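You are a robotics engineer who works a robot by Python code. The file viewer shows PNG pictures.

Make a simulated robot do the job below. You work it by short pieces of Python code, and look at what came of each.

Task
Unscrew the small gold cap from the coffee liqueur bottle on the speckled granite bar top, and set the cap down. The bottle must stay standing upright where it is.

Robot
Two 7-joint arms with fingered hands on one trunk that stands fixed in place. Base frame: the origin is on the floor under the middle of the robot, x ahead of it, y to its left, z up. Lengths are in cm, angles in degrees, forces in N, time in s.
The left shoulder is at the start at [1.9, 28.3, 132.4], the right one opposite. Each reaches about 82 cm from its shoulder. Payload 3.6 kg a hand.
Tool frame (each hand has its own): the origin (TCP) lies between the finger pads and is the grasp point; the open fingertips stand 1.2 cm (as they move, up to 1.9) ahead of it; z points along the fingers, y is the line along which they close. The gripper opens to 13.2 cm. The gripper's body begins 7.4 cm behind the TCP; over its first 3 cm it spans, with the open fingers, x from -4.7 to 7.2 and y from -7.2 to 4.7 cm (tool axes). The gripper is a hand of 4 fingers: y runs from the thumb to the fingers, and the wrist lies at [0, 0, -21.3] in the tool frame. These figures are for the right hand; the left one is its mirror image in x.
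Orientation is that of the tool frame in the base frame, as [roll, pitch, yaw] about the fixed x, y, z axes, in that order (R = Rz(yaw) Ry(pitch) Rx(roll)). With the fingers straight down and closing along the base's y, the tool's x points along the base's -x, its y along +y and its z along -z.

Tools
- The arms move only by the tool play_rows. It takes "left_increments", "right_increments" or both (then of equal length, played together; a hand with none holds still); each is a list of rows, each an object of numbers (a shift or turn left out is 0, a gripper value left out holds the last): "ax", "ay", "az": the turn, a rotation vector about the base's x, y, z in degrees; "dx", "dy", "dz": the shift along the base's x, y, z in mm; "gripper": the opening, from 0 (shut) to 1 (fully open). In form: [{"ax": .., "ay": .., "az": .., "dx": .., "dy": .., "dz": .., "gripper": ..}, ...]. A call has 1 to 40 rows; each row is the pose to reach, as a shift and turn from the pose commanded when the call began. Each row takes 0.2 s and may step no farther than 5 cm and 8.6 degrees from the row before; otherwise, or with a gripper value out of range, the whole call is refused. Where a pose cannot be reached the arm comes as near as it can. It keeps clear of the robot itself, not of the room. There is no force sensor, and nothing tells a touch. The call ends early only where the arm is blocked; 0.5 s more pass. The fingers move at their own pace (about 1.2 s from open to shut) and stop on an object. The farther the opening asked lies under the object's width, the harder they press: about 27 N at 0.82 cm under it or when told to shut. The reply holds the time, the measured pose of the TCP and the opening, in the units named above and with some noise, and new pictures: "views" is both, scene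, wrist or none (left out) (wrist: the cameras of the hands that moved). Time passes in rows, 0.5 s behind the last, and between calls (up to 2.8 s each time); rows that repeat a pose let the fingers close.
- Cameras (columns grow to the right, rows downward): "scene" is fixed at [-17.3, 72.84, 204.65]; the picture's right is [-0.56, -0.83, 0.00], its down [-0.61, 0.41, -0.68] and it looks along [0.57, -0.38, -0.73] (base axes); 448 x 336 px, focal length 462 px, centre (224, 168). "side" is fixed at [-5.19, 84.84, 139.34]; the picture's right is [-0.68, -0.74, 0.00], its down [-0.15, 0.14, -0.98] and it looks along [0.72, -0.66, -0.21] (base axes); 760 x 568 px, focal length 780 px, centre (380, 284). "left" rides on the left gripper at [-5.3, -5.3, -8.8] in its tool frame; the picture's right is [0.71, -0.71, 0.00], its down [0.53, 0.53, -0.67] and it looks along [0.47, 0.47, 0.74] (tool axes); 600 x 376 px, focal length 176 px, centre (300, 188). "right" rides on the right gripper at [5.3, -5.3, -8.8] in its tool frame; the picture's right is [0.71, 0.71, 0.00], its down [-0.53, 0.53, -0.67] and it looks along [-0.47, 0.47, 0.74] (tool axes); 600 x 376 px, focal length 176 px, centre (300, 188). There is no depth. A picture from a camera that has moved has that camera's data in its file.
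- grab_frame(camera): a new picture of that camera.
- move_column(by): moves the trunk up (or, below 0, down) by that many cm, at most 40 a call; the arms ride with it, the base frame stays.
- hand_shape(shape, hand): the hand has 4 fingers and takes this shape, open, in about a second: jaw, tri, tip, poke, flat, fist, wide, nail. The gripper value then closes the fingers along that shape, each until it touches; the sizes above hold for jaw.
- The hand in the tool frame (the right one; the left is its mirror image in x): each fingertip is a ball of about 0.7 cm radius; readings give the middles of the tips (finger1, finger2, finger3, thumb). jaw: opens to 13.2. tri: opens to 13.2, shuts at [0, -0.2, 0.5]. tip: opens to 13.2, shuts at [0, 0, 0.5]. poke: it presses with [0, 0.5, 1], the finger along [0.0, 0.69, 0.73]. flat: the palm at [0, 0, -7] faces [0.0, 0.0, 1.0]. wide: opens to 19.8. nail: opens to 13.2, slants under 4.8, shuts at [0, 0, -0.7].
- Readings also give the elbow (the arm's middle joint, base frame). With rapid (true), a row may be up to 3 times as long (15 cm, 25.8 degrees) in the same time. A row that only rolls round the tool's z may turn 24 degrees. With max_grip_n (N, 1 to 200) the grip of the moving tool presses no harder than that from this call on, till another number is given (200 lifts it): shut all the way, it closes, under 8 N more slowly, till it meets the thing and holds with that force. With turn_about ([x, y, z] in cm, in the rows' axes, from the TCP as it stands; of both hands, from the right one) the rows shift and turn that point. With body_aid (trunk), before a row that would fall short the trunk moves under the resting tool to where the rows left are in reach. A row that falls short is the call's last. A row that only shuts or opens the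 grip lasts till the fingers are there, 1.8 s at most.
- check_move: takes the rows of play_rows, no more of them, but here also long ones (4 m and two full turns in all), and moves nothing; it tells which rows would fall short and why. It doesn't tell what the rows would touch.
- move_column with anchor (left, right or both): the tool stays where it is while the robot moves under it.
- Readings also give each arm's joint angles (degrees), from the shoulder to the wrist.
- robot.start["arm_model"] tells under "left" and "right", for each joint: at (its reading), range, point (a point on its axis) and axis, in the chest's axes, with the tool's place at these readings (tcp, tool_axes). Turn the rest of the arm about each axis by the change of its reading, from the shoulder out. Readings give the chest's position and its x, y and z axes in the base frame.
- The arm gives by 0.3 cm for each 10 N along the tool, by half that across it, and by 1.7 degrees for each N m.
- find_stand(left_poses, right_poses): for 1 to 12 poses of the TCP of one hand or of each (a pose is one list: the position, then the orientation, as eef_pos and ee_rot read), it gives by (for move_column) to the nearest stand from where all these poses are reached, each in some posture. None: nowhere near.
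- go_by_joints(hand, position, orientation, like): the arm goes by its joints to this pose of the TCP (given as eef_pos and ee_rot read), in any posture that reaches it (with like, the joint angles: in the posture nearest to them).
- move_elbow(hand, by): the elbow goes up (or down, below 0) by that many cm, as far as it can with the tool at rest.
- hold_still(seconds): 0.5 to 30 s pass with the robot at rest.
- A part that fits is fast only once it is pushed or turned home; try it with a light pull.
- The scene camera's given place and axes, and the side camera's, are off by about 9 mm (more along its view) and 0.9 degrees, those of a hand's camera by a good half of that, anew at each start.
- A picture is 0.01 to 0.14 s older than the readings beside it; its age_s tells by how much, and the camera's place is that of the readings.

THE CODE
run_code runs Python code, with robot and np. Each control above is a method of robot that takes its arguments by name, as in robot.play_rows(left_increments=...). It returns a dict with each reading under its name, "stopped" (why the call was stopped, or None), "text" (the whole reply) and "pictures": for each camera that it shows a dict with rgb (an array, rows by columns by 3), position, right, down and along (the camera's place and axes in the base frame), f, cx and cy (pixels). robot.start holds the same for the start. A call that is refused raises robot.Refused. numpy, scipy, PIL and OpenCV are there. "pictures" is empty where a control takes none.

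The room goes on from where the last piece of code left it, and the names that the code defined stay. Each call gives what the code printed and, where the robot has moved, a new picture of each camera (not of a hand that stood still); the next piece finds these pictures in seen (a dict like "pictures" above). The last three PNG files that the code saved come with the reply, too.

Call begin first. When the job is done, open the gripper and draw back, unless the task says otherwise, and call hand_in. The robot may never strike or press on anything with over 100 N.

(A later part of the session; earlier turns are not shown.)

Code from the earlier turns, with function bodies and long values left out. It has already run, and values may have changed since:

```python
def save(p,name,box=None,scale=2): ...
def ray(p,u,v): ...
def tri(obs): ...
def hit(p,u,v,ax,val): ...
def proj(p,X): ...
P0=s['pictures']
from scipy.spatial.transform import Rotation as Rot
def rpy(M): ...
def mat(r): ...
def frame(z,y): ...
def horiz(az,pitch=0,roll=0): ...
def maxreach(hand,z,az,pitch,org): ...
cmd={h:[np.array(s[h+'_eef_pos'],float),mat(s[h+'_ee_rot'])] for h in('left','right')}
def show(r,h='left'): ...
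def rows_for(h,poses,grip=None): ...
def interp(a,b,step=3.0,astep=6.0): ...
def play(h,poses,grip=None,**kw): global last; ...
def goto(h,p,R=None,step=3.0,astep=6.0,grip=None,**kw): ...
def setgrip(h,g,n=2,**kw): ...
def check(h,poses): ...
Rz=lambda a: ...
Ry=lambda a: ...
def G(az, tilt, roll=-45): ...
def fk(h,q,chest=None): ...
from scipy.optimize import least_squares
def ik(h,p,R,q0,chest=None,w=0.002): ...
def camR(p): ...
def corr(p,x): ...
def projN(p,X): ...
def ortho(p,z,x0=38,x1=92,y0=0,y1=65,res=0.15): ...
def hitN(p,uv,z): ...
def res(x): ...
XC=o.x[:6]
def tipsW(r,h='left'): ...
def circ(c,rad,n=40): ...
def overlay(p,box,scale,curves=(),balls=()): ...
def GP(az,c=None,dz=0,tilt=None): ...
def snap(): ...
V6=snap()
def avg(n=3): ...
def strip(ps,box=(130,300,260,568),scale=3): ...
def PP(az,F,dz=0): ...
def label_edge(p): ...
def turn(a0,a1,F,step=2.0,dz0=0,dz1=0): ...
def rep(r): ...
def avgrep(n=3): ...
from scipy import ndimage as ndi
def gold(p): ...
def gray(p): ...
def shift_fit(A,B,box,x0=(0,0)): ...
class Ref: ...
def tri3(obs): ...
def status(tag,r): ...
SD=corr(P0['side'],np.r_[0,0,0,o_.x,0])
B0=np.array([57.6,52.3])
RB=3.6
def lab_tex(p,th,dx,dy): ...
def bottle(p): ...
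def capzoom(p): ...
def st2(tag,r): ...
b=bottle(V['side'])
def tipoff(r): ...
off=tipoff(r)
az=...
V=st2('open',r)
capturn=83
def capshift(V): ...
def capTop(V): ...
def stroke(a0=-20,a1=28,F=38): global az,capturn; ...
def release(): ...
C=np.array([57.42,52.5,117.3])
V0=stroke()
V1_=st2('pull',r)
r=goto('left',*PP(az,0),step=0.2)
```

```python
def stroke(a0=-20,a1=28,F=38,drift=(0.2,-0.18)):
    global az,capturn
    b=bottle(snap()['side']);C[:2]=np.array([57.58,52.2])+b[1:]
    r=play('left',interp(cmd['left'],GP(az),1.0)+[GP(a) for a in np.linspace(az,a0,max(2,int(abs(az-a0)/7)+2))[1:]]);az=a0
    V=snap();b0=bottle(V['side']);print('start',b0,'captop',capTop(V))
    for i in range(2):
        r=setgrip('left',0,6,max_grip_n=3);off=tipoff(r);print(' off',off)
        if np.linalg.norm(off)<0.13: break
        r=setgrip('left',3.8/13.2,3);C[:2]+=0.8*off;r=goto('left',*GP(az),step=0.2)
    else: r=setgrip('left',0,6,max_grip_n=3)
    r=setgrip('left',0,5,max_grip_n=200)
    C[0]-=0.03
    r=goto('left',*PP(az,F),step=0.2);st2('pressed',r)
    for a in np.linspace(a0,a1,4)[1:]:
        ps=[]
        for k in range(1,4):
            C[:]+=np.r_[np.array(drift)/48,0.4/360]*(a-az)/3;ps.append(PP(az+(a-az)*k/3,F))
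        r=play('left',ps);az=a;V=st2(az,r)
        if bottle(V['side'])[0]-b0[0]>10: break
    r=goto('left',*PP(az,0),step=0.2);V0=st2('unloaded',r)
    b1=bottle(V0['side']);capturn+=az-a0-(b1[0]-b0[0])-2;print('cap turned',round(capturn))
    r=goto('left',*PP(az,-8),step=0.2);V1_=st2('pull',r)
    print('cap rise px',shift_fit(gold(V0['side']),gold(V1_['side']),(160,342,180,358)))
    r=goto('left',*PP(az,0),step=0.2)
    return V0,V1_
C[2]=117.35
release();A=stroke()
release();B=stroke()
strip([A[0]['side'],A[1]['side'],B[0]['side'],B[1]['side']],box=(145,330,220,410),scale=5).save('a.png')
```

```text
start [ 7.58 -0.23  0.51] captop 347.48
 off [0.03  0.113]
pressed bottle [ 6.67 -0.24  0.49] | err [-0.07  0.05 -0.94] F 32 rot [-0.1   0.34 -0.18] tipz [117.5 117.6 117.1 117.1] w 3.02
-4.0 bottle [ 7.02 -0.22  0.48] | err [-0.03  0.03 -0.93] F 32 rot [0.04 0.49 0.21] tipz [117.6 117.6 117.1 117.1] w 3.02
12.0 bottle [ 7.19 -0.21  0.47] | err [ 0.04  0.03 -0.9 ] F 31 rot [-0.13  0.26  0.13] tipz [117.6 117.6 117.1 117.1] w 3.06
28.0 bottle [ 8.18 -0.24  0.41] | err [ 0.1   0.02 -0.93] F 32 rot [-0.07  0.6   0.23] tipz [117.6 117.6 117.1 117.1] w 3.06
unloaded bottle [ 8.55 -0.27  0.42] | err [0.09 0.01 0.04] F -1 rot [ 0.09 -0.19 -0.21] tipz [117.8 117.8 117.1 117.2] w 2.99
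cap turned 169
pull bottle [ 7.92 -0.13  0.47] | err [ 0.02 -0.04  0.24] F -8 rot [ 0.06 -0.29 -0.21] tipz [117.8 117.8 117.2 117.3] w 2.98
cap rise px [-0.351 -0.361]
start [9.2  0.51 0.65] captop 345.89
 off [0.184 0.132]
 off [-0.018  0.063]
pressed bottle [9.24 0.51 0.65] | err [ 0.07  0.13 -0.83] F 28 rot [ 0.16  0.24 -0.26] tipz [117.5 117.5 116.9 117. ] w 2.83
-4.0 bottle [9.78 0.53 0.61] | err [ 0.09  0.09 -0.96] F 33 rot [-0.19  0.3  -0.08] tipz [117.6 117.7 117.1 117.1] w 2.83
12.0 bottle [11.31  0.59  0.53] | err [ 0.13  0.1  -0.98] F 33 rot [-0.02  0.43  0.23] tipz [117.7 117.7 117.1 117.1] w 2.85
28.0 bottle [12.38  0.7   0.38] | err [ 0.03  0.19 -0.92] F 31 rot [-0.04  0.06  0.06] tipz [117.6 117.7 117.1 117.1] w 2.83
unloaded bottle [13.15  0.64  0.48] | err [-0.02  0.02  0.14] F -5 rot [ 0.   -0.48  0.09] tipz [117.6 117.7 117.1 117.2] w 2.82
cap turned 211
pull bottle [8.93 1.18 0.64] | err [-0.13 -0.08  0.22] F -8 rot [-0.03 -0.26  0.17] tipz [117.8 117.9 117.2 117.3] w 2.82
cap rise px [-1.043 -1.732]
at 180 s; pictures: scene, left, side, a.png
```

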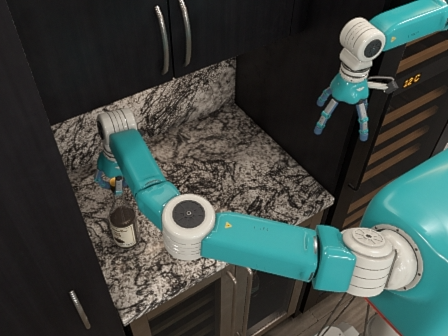

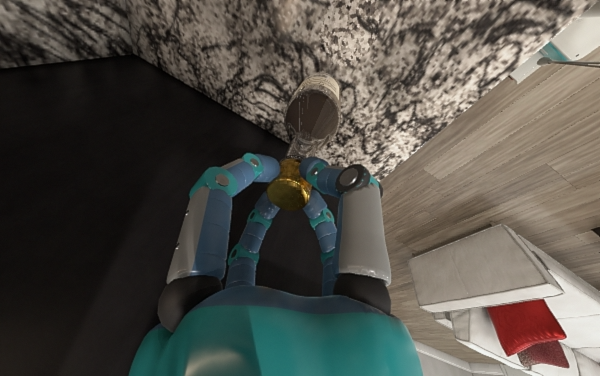

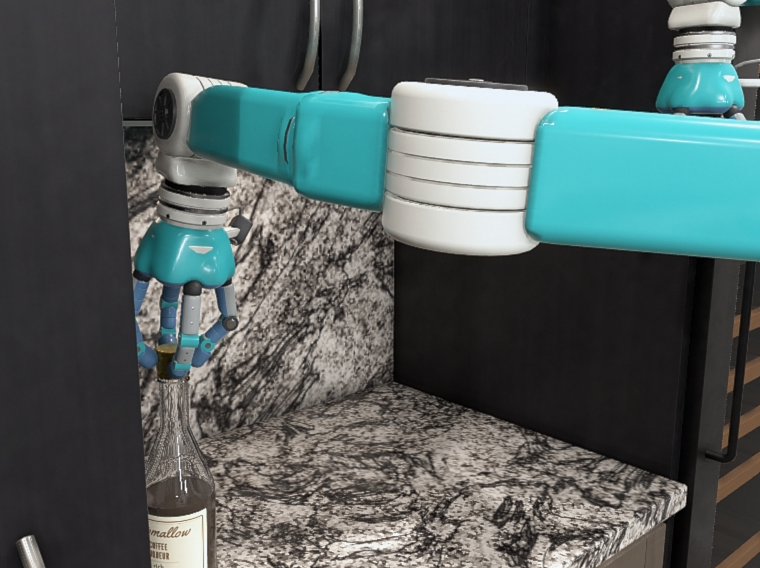

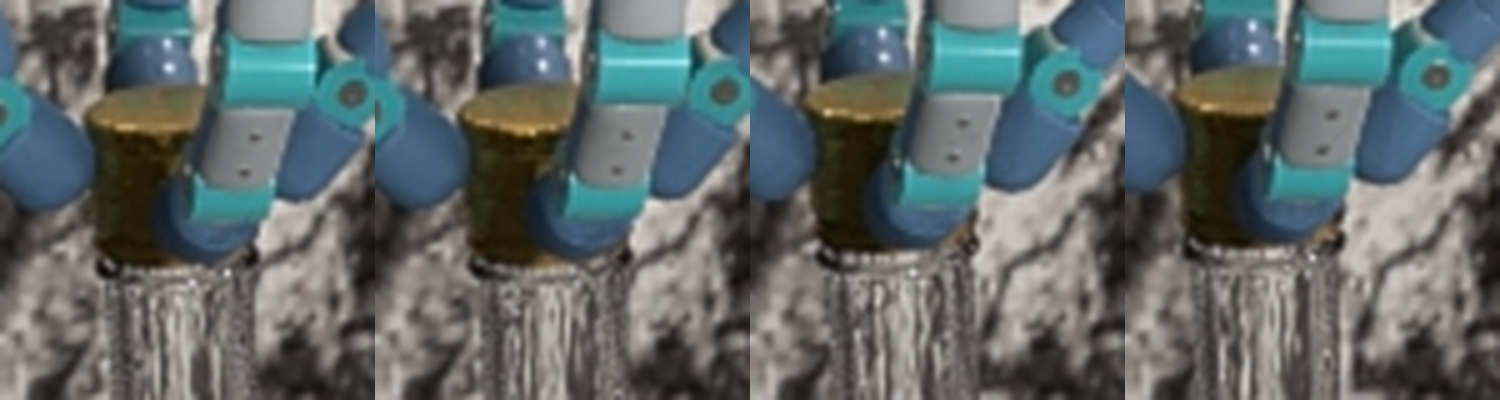

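```python
r=goto('left',*PP(az,5),step=0.2);V=st2('held',r)
r=setgrip('left',0,4,max_grip_n=8)
r=setgrip('left',0,4,max_grip_n=2);V=st2('light',r)
r=setgrip('left',5.5/13.2,5);robot.hold_still(seconds=1);V=st2('open',r)
b=bottle(V['side']);c=np.r_[B0+b[1:],118.35]
overlay(corr(V['left'],XC),(220,50,380,240),5,[circ(c,1.5),circ([*B0,92.3],3.6),circ([*c[:2],92.3],3.6)]).save('a.png')
```

```text
held bottle [8.4  0.99 0.63] | err [ 0.07  0.04 -0.17] F 6 rot [-0.19 -0.1   0.04] tipz [117.9 117.9 117.2 117.3] w 2.79
light bottle [8.25 0.99 0.62] | err [ 0.06  0.05 -0.21] F 7 rot [-0.19 -0.1   0.04] tipz [117.8 117.8 117.2 117.2] w 2.91
open bottle [12.72  1.38  0.95] | err [0.14 0.   0.03] F -1 rot [-0.19 -0.1   0.04] tipz [117.7 117.8 116.8 116.8] w 5.45
at 187 s; pictures: scene, left, side, a.png
```

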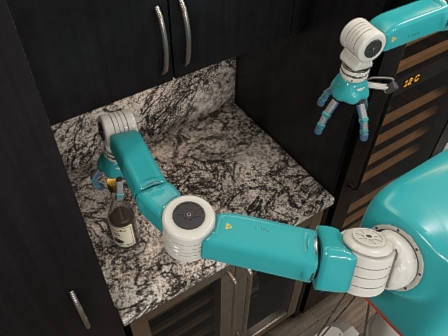

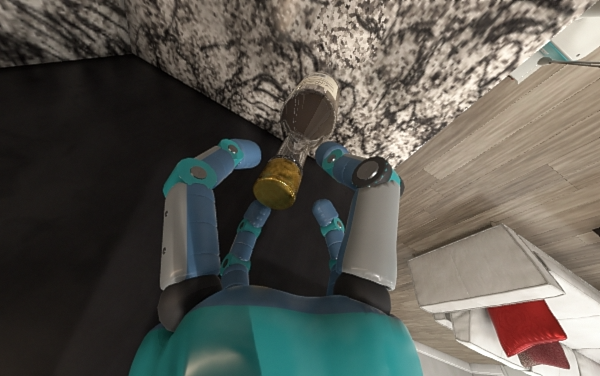

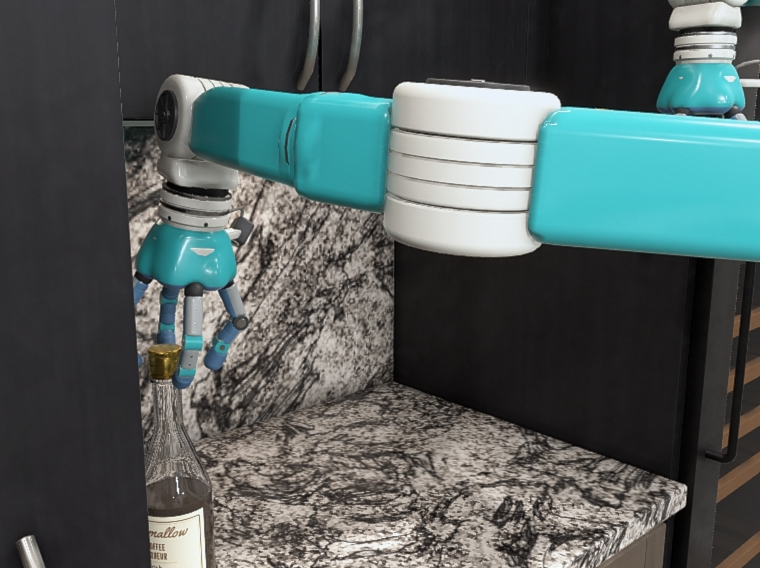

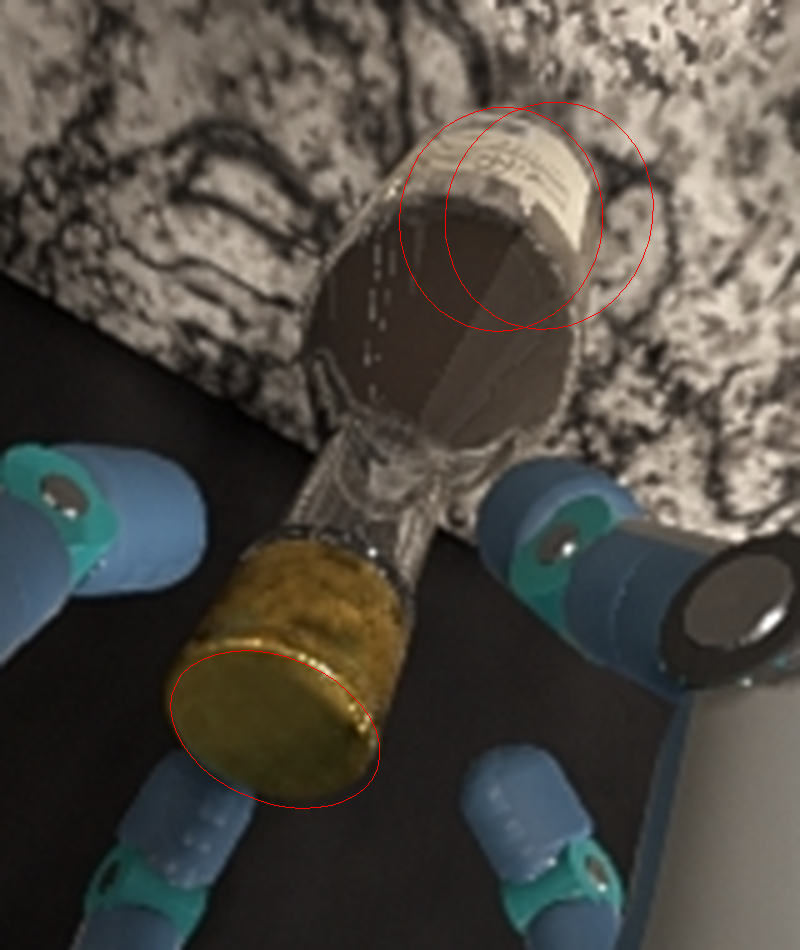

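```python
C=np.array([57.62+b[1],52.3+b[2],117.3])
r=goto('left',*GP(az),step=0.5)
r=goto('left',*GP(az,dz=-3.3),step=0.8)
r=setgrip('left',0,6,max_grip_n=3);off=tipoff(r);print(off)
if np.linalg.norm(off)>0.12:
    r=setgrip('left',3.6/13.2,3);C[:2]+=0.8*off;r=goto('left',*GP(az,dz=-3.3),step=0.2)
    r=setgrip('left',0,6,max_grip_n=3);print(tipoff(r))
r=setgrip('left',0,4,max_grip_n=25);V=st2('grip',r);b_g=bottle(V['side']);Cg=C.copy()
C0=C.copy();a0=az;ps=[PP(az,-7,-3.3)]*2
for t in np.linspace(0,1,9)[1:]:
    C=C0+t*np.array([-1.38,-1.0,0]);ps.append(PP(a0-15*t,-7,-3.3))
r=play('left',ps);az=a0-15;V=st2('slid',r)
overlay(V['side'],(120,300,260,568),3).save('a.png')
```

```text
[ 0.076 -0.04 ]
grip bottle [11.73  1.42  1.03] | err [ 0.03 -0.09 -0.13] F 4 rot [ 0.03 -0.38  0.09] tipz [114.4 114.4 113.9 113.9] w 2.09
slid bottle [-9.78  0.64  0.01] | err [-0.12 -0.05  0.06] F -2 rot [ 0.18 -0.18 -0.1 ] tipz [114.4 114.4 113.9 113.9] w 2.09
at 196 s; pictures: scene, left, side, a.png
```

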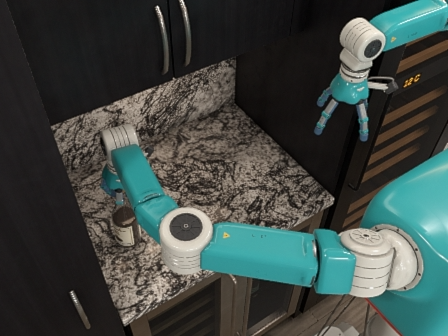

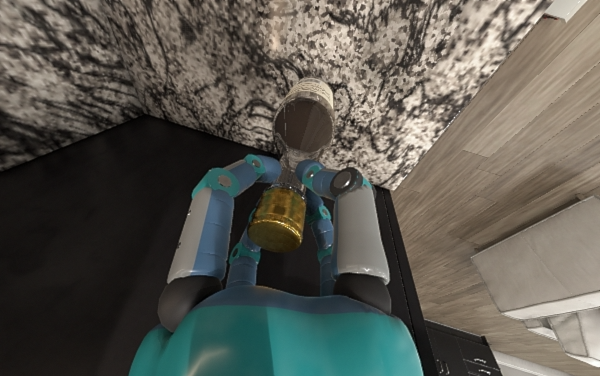

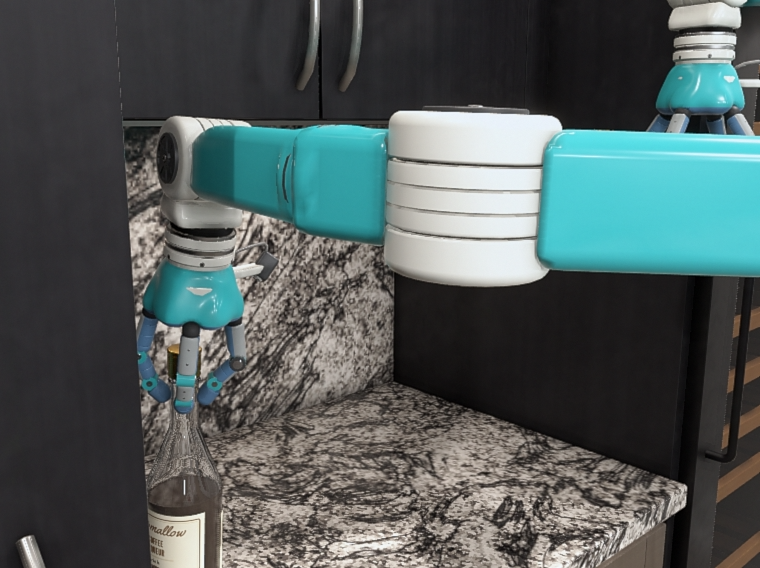

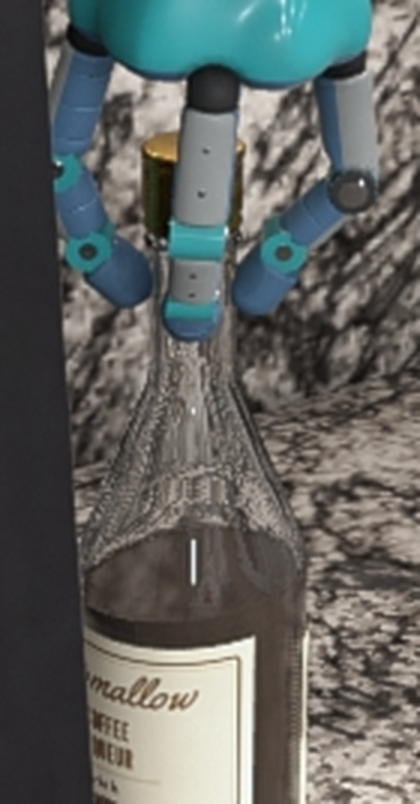

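```python
def lab_tex2(p,th,dx,dy,dz,top):
    # axis through top (neck, z=114) and base offset dx,dy
    ax=np.array([top[0]-B0[0]-dx,top[1]-B0[1]-dy,114-92.3]);ax/=np.linalg.norm(ax);Rm=Rot.from_rotvec(np.cross([0,0,1],ax)).as_matrix()
    Xl=np.stack([RB*np.cos(ph2+np.radians(th)),RB*np.sin(ph2+np.radians(th)),zz2-92.3],-1)
    X=Xl@Rm.T+[B0[0]+dx,B0[1]+dy,92.3+dz];uv=projN(SD,X)-.5
    g=ndi.gaussian_filter(gray(p).astype(float),0.8);return ndi.map_coordinates(g,[uv[...,1],uv[...,0]],order=1,mode='nearest')
ph2,zz2=np.meshgrid(np.radians(np.arange(130,200,1.0)),np.arange(99.3,104.6,0.08))
T02=lab_tex2(P0['side'],0,0,0,0,B0)
def bottle2(p,top):
    best=None
    for t in range(-20,21,5):
      for d in ((0,0),(1,0.8),(-0.8,-0.6)):
        o=least_squares(lambda x:(lab_tex2(p,*x[:4],top)*x[4]+x[5]-T02).ravel(),[t,*d,0,1,0],loss='soft_l1',f_scale=8,x_scale=[1,.1,.1,.1,.05,5],max_nfev=25)
        if best is None or o.cost<best.cost: best=o
    return np.round(best.x[:4],2)
print(bottle2(V['side'],tipsW(r).mean(0)),tipsW(r).mean(0))
r=goto('left',*PP(az,-17,-3.3),step=0.15);V=st2('up',r)
print(bottle2(V['side'],tipsW(r).mean(0)),tipsW(r).mean(0))
overlay(corr(V['left'],XC),(220,50,380,260),4,[circ([*B0,92.3],3.6)]).save('a.png')
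```

```text
[-1.87  1.68  0.48  0.11] [ 57.825  52.273 114.171]
up bottle [-3.95  0.44 -0.14] | err [-0.04 -0.05  0.17] F -6 rot [ 0.1  -0.48 -0.08] tipz [114.6 114.6 114.1 114.1] w 2.09
[-2.39  0.39  0.1   0.16] [ 57.713  52.264 114.36 ]
at 197 s; pictures: scene, side, a.png
```

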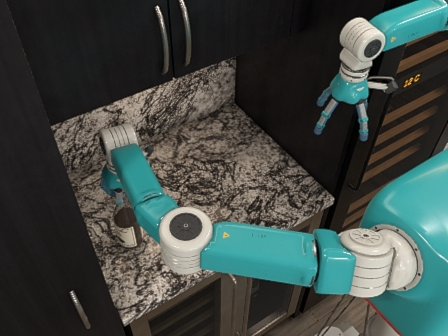

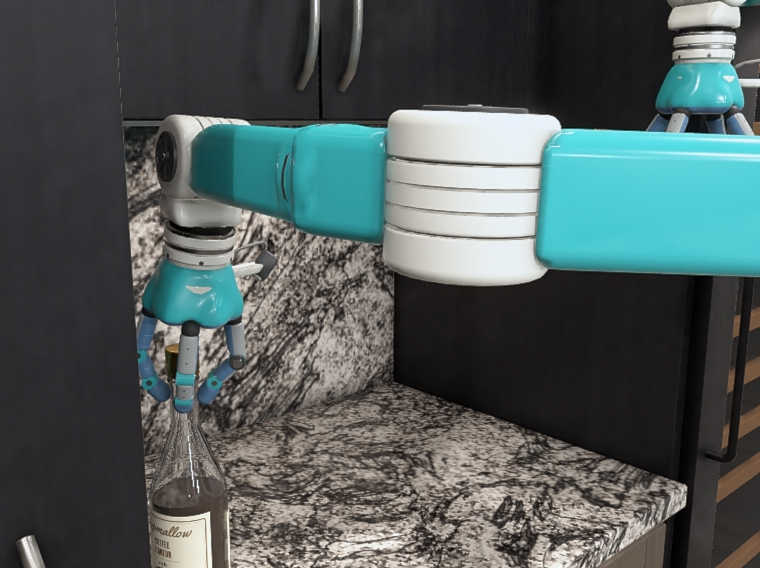

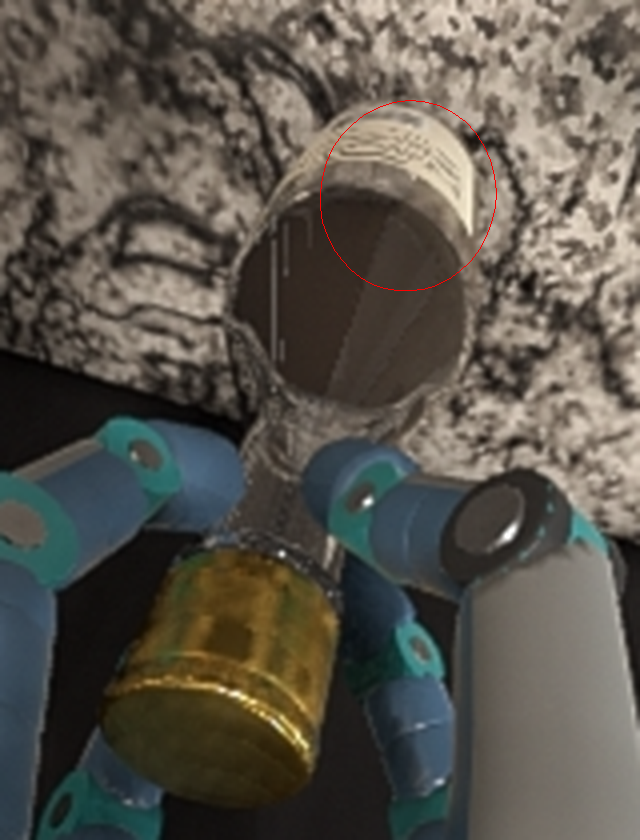

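```python
C[:2]+=[-0.35,-0.1]
r=goto('left',*PP(az,-17,-3.3),step=0.12)
r=goto('left',*PP(az,3,-3.3),step=0.12);st2('down',r)
r=setgrip('left',0,3,max_grip_n=6)
r=setgrip('left',0,3,max_grip_n=2)
r=setgrip('left',5.2/13.2,5);robot.hold_still(seconds=1);V=st2('open',r)
```

```text
down bottle [-6.86  0.1  -0.07] | err [-0.05  0.04 -0.13] F 4 rot [ 0.12 -0.26 -0.2 ] tipz [114.3 114.3 113.8 113.8] w 2.09
open bottle [-2.59  0.63  0.18] | err [-0.14 -0.14  0.01] F 0 rot [ 0.18 -0.18  0.  ] tipz [114.4 114.3 113.4 113.5] w 5.23
at 205 s; pictures: scene, left, side
```

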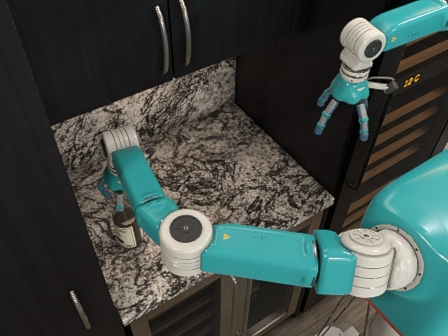

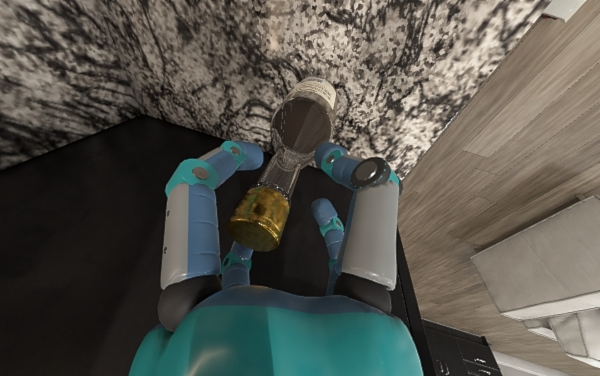

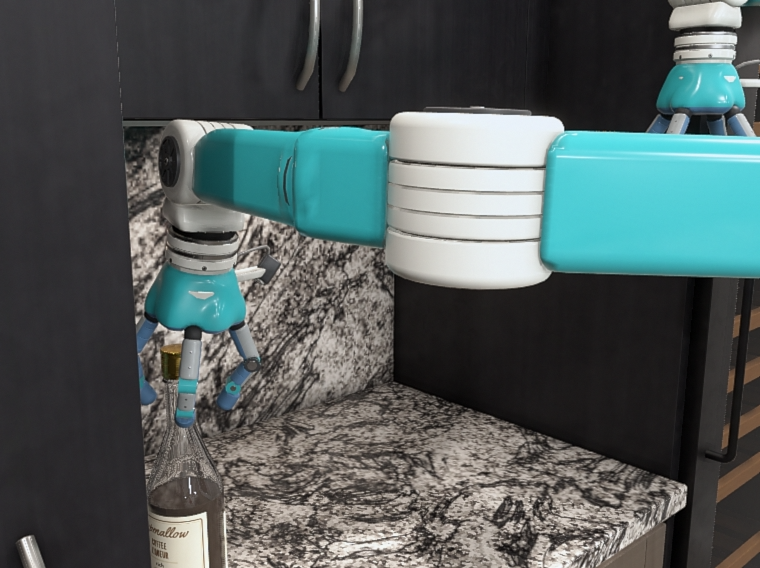

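```python
def capH(V,b):
    # height of the cap's top from the far rim in the side picture
    u0=int(round(projN(SD,[B0[0]+b[1],B0[1]+b[2],118.3])[0]))
    g=gold(V['side'])[330:362,u0-2:u0+6].mean(1);i=int(np.argmax(g>0.5));v=330+i-1+(0.5-g[i-1])/(g[i]-g[i-1])
    v0=projN(SD,[B0[0]+b[1],B0[1]+b[2],118.15])[1]-projN(SD,[*B0,118.15])[1]+347.4
    return round((v0-v)/10.9,3)
def stroke(a0=-20,a1=28,F=38,drift=(0.14,-0.14)):
    global az,capturn
    b=bottle(snap()['side']);C[:2]=np.array([57.6,52.22])+b[1:]
    r=play('left',interp(cmd['left'],GP(az),0.8)+[GP(a) for a in np.linspace(az,a0,max(2,int(abs(az-a0)/7)+2))[1:]]);az=a0
    V=snap();b0=bottle(V['side']);print('start',b0,'cap rise',capH(V,b0));Vs=V
    for i in range(2):
        r=setgrip('left',0,6,max_grip_n=3);off=tipoff(r);print(' off',off)
        if np.linalg.norm(off)<0.13: break
        r=setgrip('left',3.8/13.2,3);C[:2]+=0.8*off;r=goto('left',*GP(az),step=0.2)
    else: r=setgrip('left',0,6,max_grip_n=3)
    r=goto('left',*PP(az,3),step=0.2)
    r=setgrip('left',0,5,max_grip_n=200)
    C[0]-=0.03
    r=goto('left',*PP(az,F),step=0.2);st2('pressed',r)
    for a in np.linspace(a0,a1,4)[1:]:
        ps=[]
        for k in range(1,4):
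            C[:]+=np.r_[np.array(drift)/48,0.4/360]*(a-az)/3;ps.append(PP(az+(a-az)*k/3,F))
        r=play('left',ps);az=a;V=st2(az,r)
        if bottle(V['side'])[0]-b0[0]>10: break
    r=goto('left',*PP(az,8),step=0.2)
    r=setgrip('left',0,3,max_grip_n=8)
    r=goto('left',*PP(az,2),step=0.2);V0=st2('unloaded',r)
    b1=bottle(V0['side']);capturn+=az-a0-(b1[0]-b0[0])-2;print('cap turned',round(capturn))
    return Vs,V0
print(capH(V6,np.zeros(3)))
C[2]=117.45
A=stroke();release();B=stroke()
strip([A[0]['side'],A[1]['side'],B[0]['side'],B[1]['side']],box=(140,330,215,410),scale=5).save('a.png')
```

```text
0.002
start [-2.63  0.62  0.17] cap rise 0.233
 off [0.073 0.03 ]
pressed bottle [-2.75  0.65  0.17] | err [ 0.07  0.15 -0.9 ] F 31 rot [-0.28  0.25 -0.18] tipz [117.5 117.7 117.1 117.1] w 2.88
-4.0 bottle [-2.46  0.64  0.15] | err [ 0.11  0.14 -0.9 ] F 31 rot [0.11 0.55 0.01] tipz [117.6 117.7 117.1 117.1] w 2.88
12.0 bottle [-2.13  0.65  0.14] | err [ 0.2   0.18 -0.84] F 29 rot [0.12 0.1  0.27] tipz [117.5 117.6 117.1 117.1] w 2.88
28.0 bottle [-0.58  0.71  0.09] | err [-0.01  0.05 -0.83] F 28 rot [ 0.27  0.38 -0.01] tipz [117.6 117.6 117.1 117.1] w 2.86
unloaded bottle [-0.83  0.68  0.09] | err [-0.02  0.02  0.08] F -3 rot [ 0.31 -0.16  0.02] tipz [117.8 117.6 117.1 117.2] w 2.78
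cap turned 256
start [-0.67  0.68  0.09] cap rise 0.281
 off [0.066 0.01 ]
pressed bottle [-0.52  0.71  0.08] | err [ 0.04  0.17 -0.95] F 33 rot [ 0.07  0.2  -0.06] tipz [117.7 117.7 117.1 117.2] w 2.66
-4.0 bottle [-0.03  0.73  0.05] | err [ 0.06  0.16 -0.96] F 33 rot [0.1  0.41 0.23] tipz [117.7 117.7 117.1 117.2] w 2.67
12.0 bottle [0.37 0.74 0.04] | err [ 0.03  0.06 -0.93] F 32 rot [0.1  0.59 0.03] tipz [117.7 117.7 117.1 117.2] w 2.66
28.0 bottle [1.04 0.78 0.02] | err [ 0.    0.05 -0.9 ] F 31 rot [-0.07  0.6  -0.17] tipz [117.7 117.7 117.1 117.2] w 2.66
unloaded bottle [1.3  0.77 0.02] | err [ 0.09 -0.08 -0.04] F 1 rot [ 0.02  0.25 -0.14] tipz [117.9 117.9 117.2 117.2] w 2.6
cap turned 300
at 236 s; pictures: scene, left, side, a.png
```

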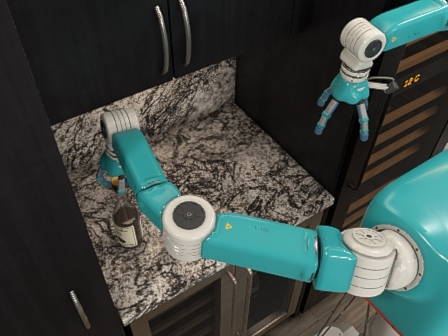

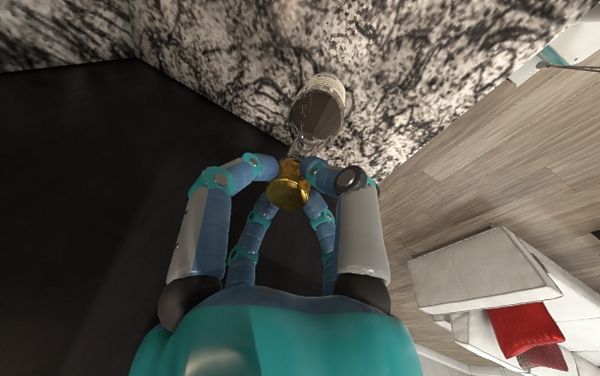

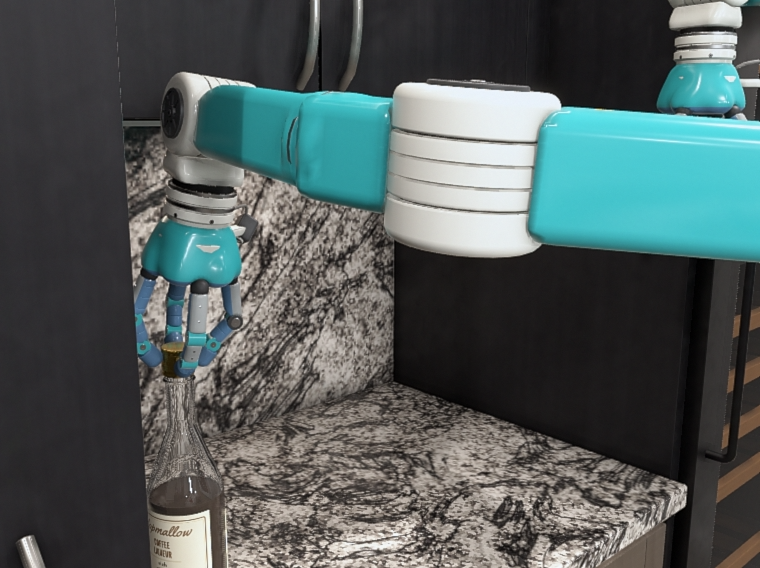

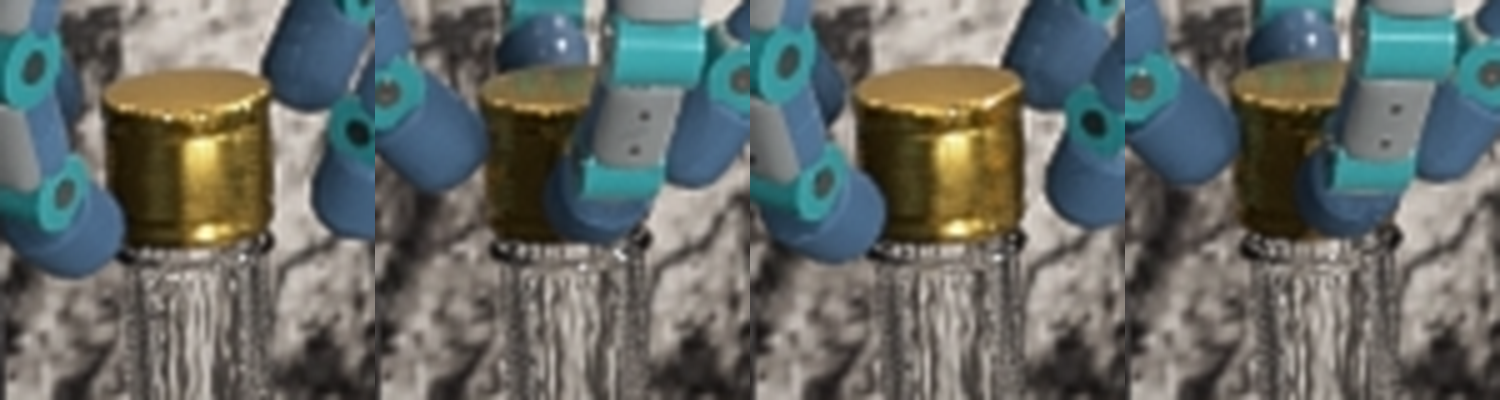

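```python
rises=[0.281];ims=[]
def peek():
    global az
    release()
    r=play('left',[GP(a) for a in np.linspace(az,-20,max(2,int(abs(az+20)/7)+2))[1:]]);az=-20
    V=snap();b=bottle(V['side']);h=capH(V,b);print('== rise',h,'bottle',b,'turned',round(capturn));ims.append(V['side']);return h,b
for k in range(3):
    h,b=peek();rises.append(h)
    if rises[-1]-rises[-2]<0.025 or abs(b[0])>15 or np.hypot(*b[1:])>1.3: break
    stroke(F=34,drift=(0.1,-0.12))
print(rises)
strip(ims,box=(140,330,215,410),scale=5).save('a.png')
```

```text
== rise 0.285 bottle [1.23 0.76 0.01] turned 300
[0.281, np.float64(0.285)]
at 240 s; pictures: scene, left, side, a.png
```

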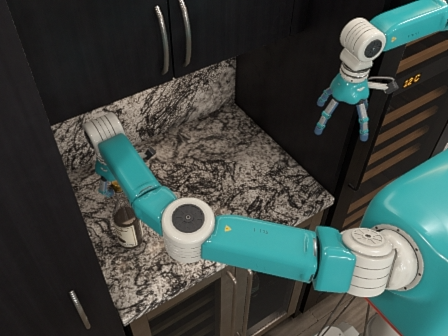

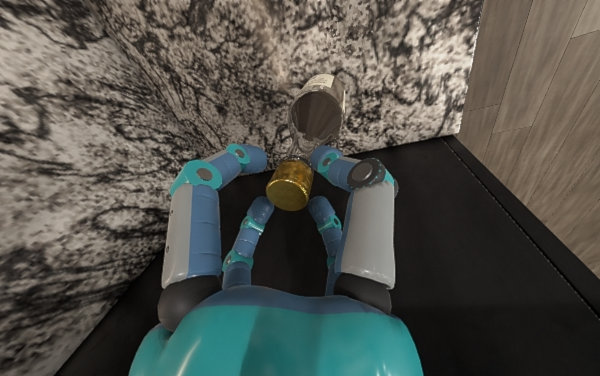

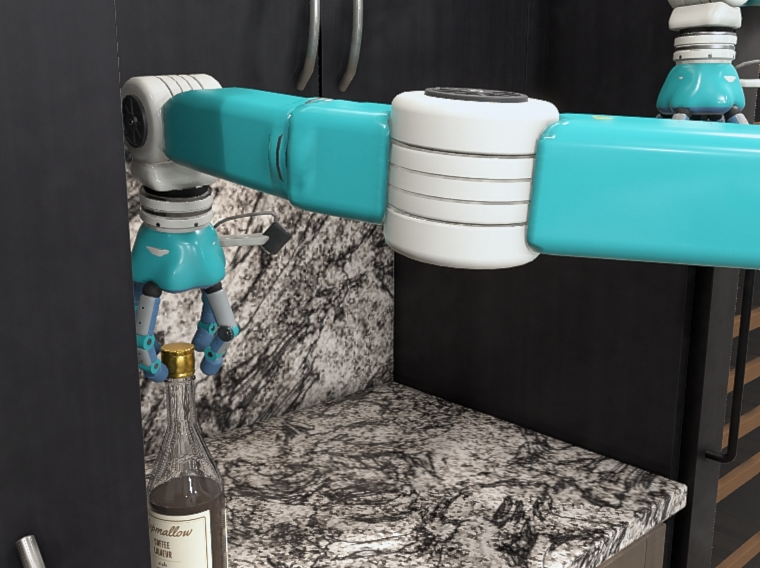

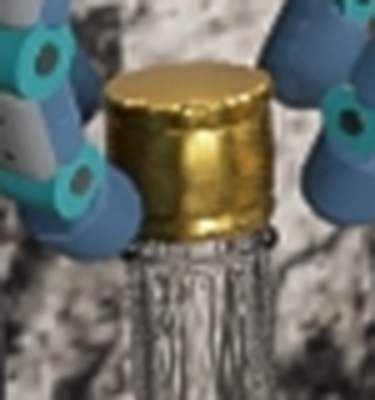

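```python
C[:2]=np.array([57.62,52.24])+b[1:];C[2]=117.45
r=goto('left',*GP(az),step=0.2)
r=setgrip('left',0,8,max_grip_n=2);print(tipoff(r));Va=st2('light',r)
r=goto('left',*GP(az,dz=0.3),step=0.1);Vb=st2('lift',r)
print(capH(Va,b),capH(Vb,b))
strip([Va['side'],Vb['side']],box=(140,330,215,410),scale=7).save('a.png')
```

```text
[-0.029  0.041]
light bottle [1.3  0.76 0.02] | err [-0.23  0.07 -0.03] F 1 rot [-0.07  0.02 -0.24] tipz [117.8 117.7 117.1 117.1] w 2.85
lift bottle [1.25 0.76 0.02] | err [-0.01  0.08  0.02] F -1 rot [-0.07  0.02 -0.24] tipz [118.  118.  117.4 117.4] w 2.86
0.342 0.595
at 244 s; pictures: scene, left, side, a.png
```

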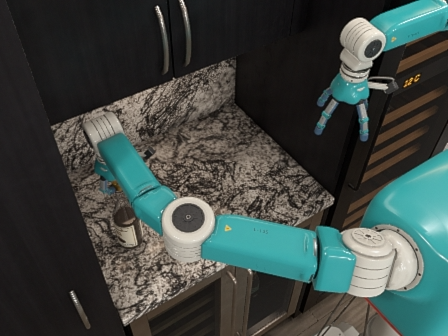

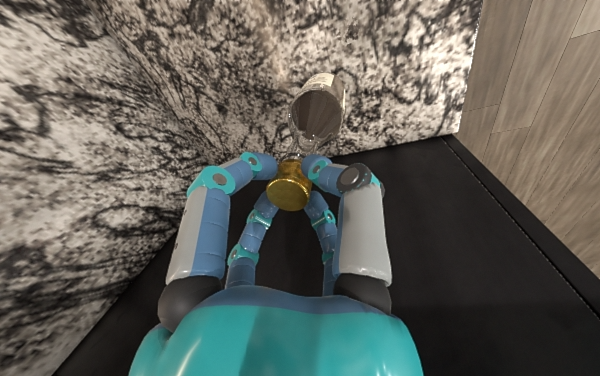

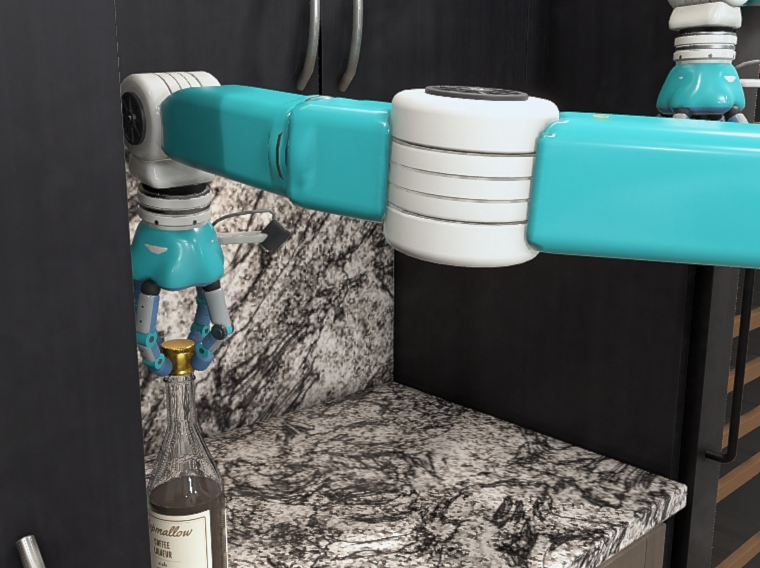

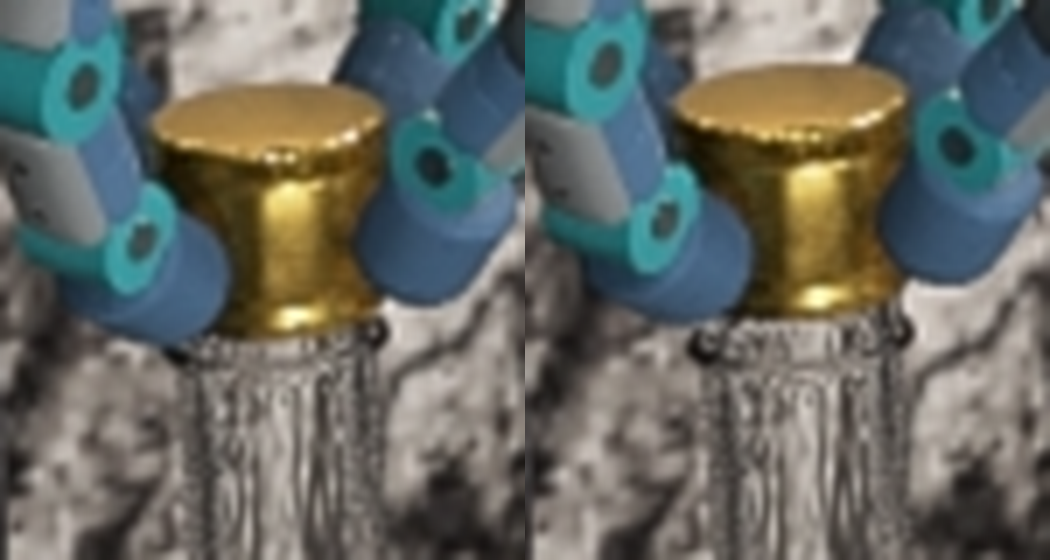

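```python
print(check('left',[GP(az,dz=1.5),GP(az,dz=3.6)]))
r=setgrip('left',0,2,max_grip_n=4)
r=goto('left',*GP(az,dz=1.3),step=0.2);Va=st2('lift',r)
if np.hypot(*(bottle(Va['side'])-b)[1:])<0.2:
    r=goto('left',*GP(az,dz=3.6),step=0.3);Vb=st2('lift',r)
strip([Va['side'],Vb['side']],box=(135,280,225,420),scale=6).save('a.png')
```

```text
every row is in reach
left fingertips at the last pose, as now bent (base frame): [[59.3, 50.4, 121.4], [60.2, 53.1, 121.4], [57.6, 54.1, 120.8], [56.5, 51.3, 120.8]]
lift bottle [1.26 0.76 0.02] | err [ 0.   -0.15 -0.03] F 1 rot [-0.07  0.02 -0.24] tipz [119.1 119.  118.4 118.4] w 2.76
lift bottle [1.25 0.76 0.02] | err [ 0.   -0.01 -0.05] F 2 rot [-0.07  0.02 -0.24] tipz [121.4 121.3 120.7 120.8] w 2.76
at 248 s; pictures: scene, left, side, a.png
```

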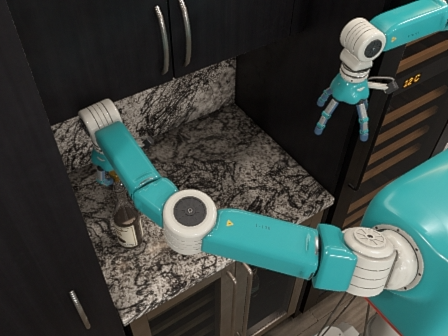

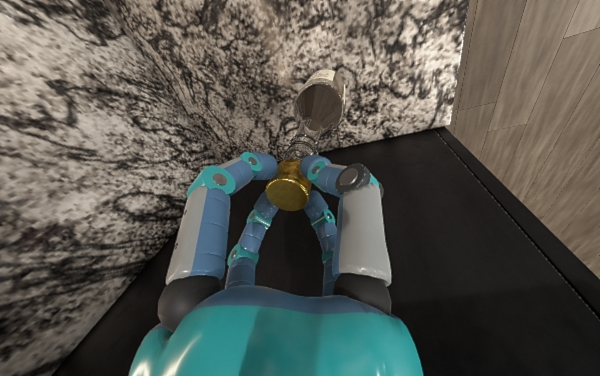

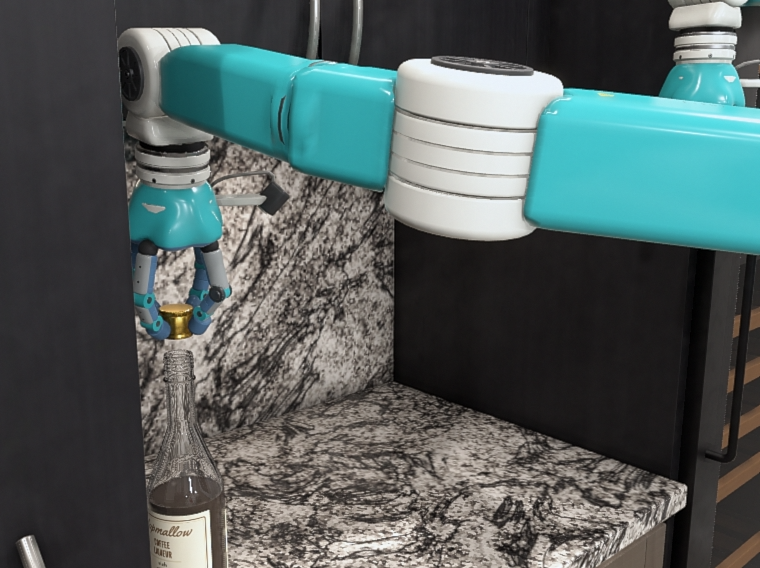

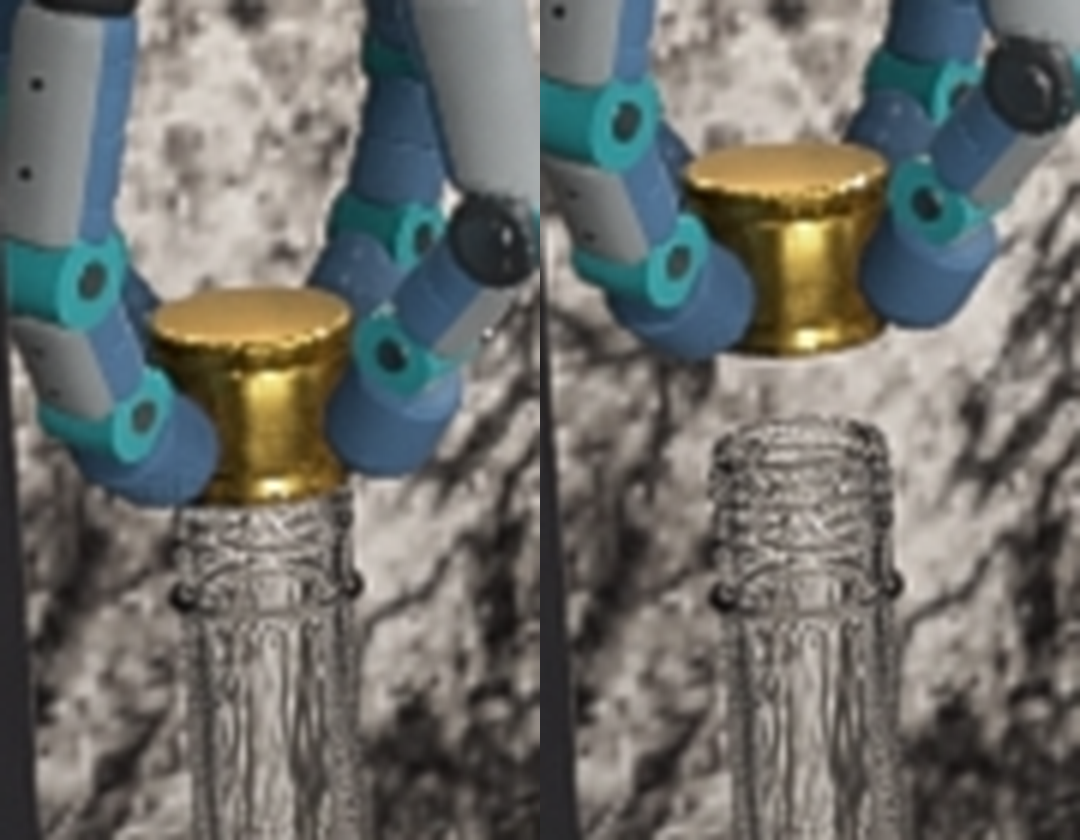

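```python
D=np.array([54,32,92.3+1.33]);print(projN(SD,[54,32,92.3]))
w1=GP(-10,np.array([52,47,122.0]));w2=GP(0,np.array([51,34,119.0]));w3=GP(0,D,dz=3)
print(check('left',[w1,w2,w3,GP(0,D,dz=-0.5)]))
r=goto('left',*GP(az,dz=4.5),step=0.5)
r=play('left',interp(cmd['left'],w1,1.5,3)+interp(w1,w2,2,3));show(r)
r=goto('left',*w3,step=2);az=0;show(r)
V=snap();overlay(V['side'],(300,420,480,568),5).save('a.png')
```

```text
[374.961 544.267]
every row is in reach
left fingertips at the last pose, as now bent (base frame): [[55.5, 30.5, 93.5], [55.4, 33.4, 93.4], [52.6, 33.5, 92.8], [52.6, 30.6, 92.9]]
t 252.0 stopped None
   eef_pos [50.98, 33.87, 119.5]
   ee_rot [171.7, 8.2, 134.3]
   gripper_width 2.75
   fingertips [[-2.01, 0.03, 0.5], [0.04, 2.0, 0.6], [2.18, -0.01, 0.56], [-0.01, -2.0, 0.47]]
   joint angles [77.3, 72.3, -63.9, 98.9, -90.3, 86.2, -91.4]
   elbow [23.76, 52.0, 137.73]
   chest [0.18, 0.07, 131.89] cmd [ 50.9   34.   119.49] [171.5   8.5 134.4]
t 254.9 stopped None
   eef_pos [54.0, 31.92, 97.23]
   ee_rot [171.8, 8.2, 134.2]
   gripper_width 2.72
   fingertips [[-2.08, -0.03, 0.46], [0.04, 2.0, 0.6], [2.08, -0.01, 0.5], [-0.01, -2.0, 0.47]]
   joint angles [60.4, 55.7, -72.8, 84.9, -108.2, 65.6, -90.8]
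   elbow [27.33, 47.73, 126.61]
   chest [0.18, 0.09, 131.89] cmd [53.9  32.   97.12] [171.5   8.5 134.4]
at 255 s; pictures: scene, left, side, a.png
```

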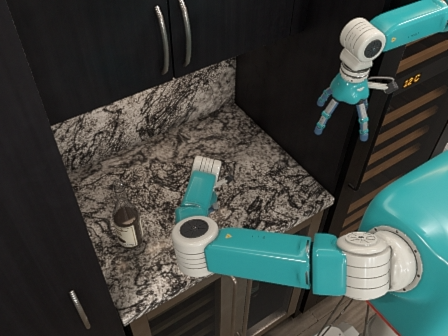

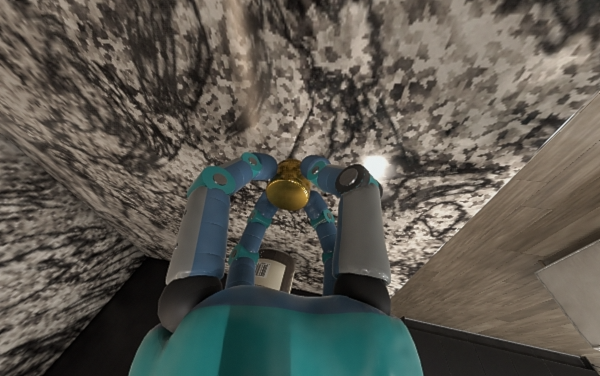

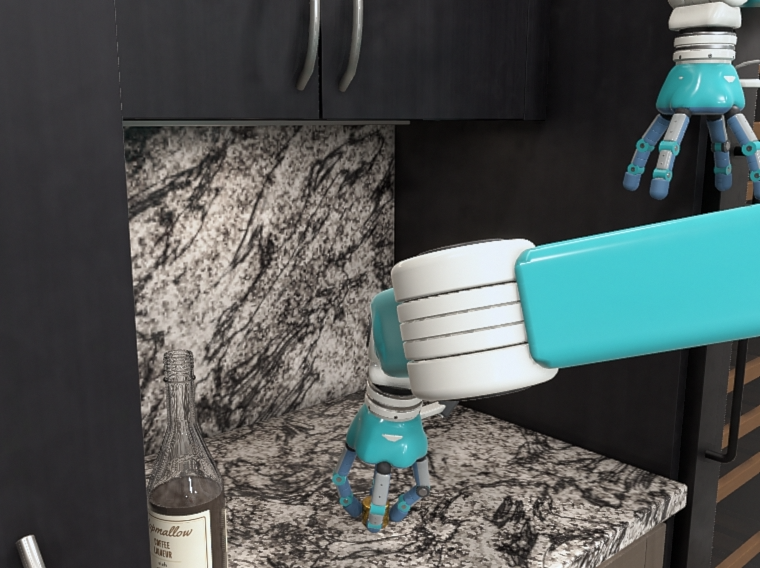

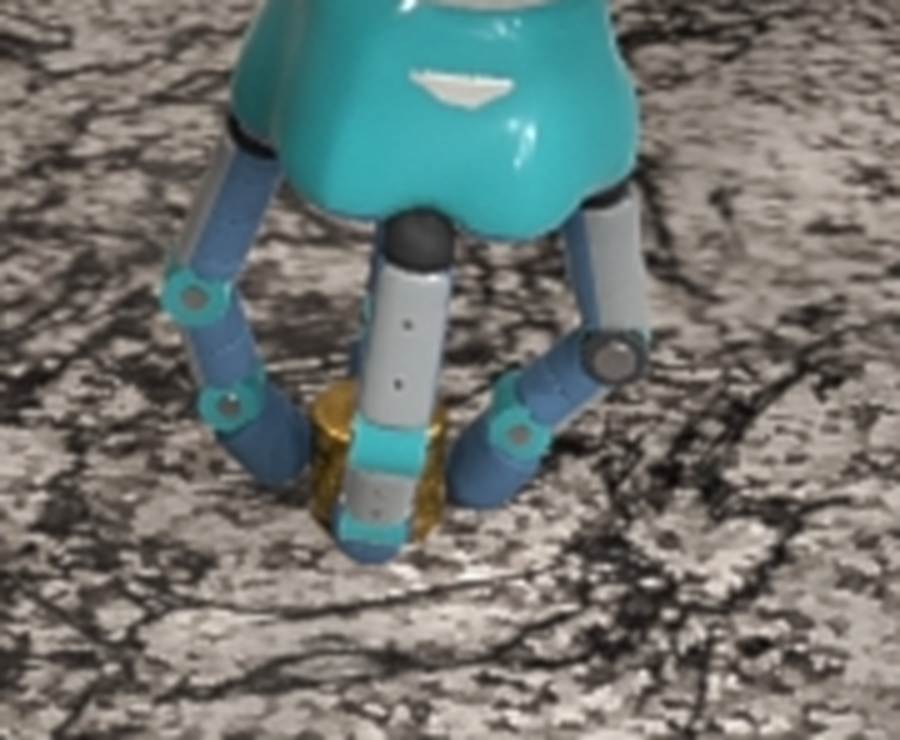

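```python
r=goto('left',*GP(0,D,dz=1.0),step=0.5);Vp=snap();Vl0=Vp
def teal(p):
    a=p['rgb'].astype(float);return ndi.gaussian_filter(np.clip((a[...,1]-a[...,0])/80,0,1),0.8)
for dz in (0.8,0.6,0.4,0.2,0.0,-0.2,-0.4,-0.6):
    r=goto('left',*GP(0,D,dz=dz),step=0.2);V=snap()
    hs=shift_fit(teal(Vp['side']),teal(V['side']),(335,455,435,555),(0,1));cs=shift_fit(gold(Vl0['left']),gold(V['left']),(264,192,312,216))
    ez=cmd['left'][0][2]-r['left_eef_pos'][2]
    print(dz,'hand px',hs,'cap px',cs,'err z',round(ez,2));Vp=V
    if cs[1]>0.6 or ez<-0.28 or (hs[1]<0.6 and dz<0.7): break
overlay(V['side'],(300,440,480,568),5).save('a.png')
```

```text
0.8 hand px [0.001 1.564] cap px [-0.02   0.036] err z -0.05
0.6 hand px [-0.412  2.433] cap px [-0.001  0.099] err z -0.05
0.4 hand px [-0.531  2.223] cap px [-0.012  0.074] err z 0.01
0.2 hand px [0.612 1.45 ] cap px [-0.011  0.073] err z 0.08
0.0 hand px [0.172 1.355] cap px [-0.017  0.18 ] err z 0.02
-0.2 hand px [0.036 0.408] cap px [-0.251  0.24 ] err z -0.14
at 260 s; pictures: scene, left, side, a.png
```

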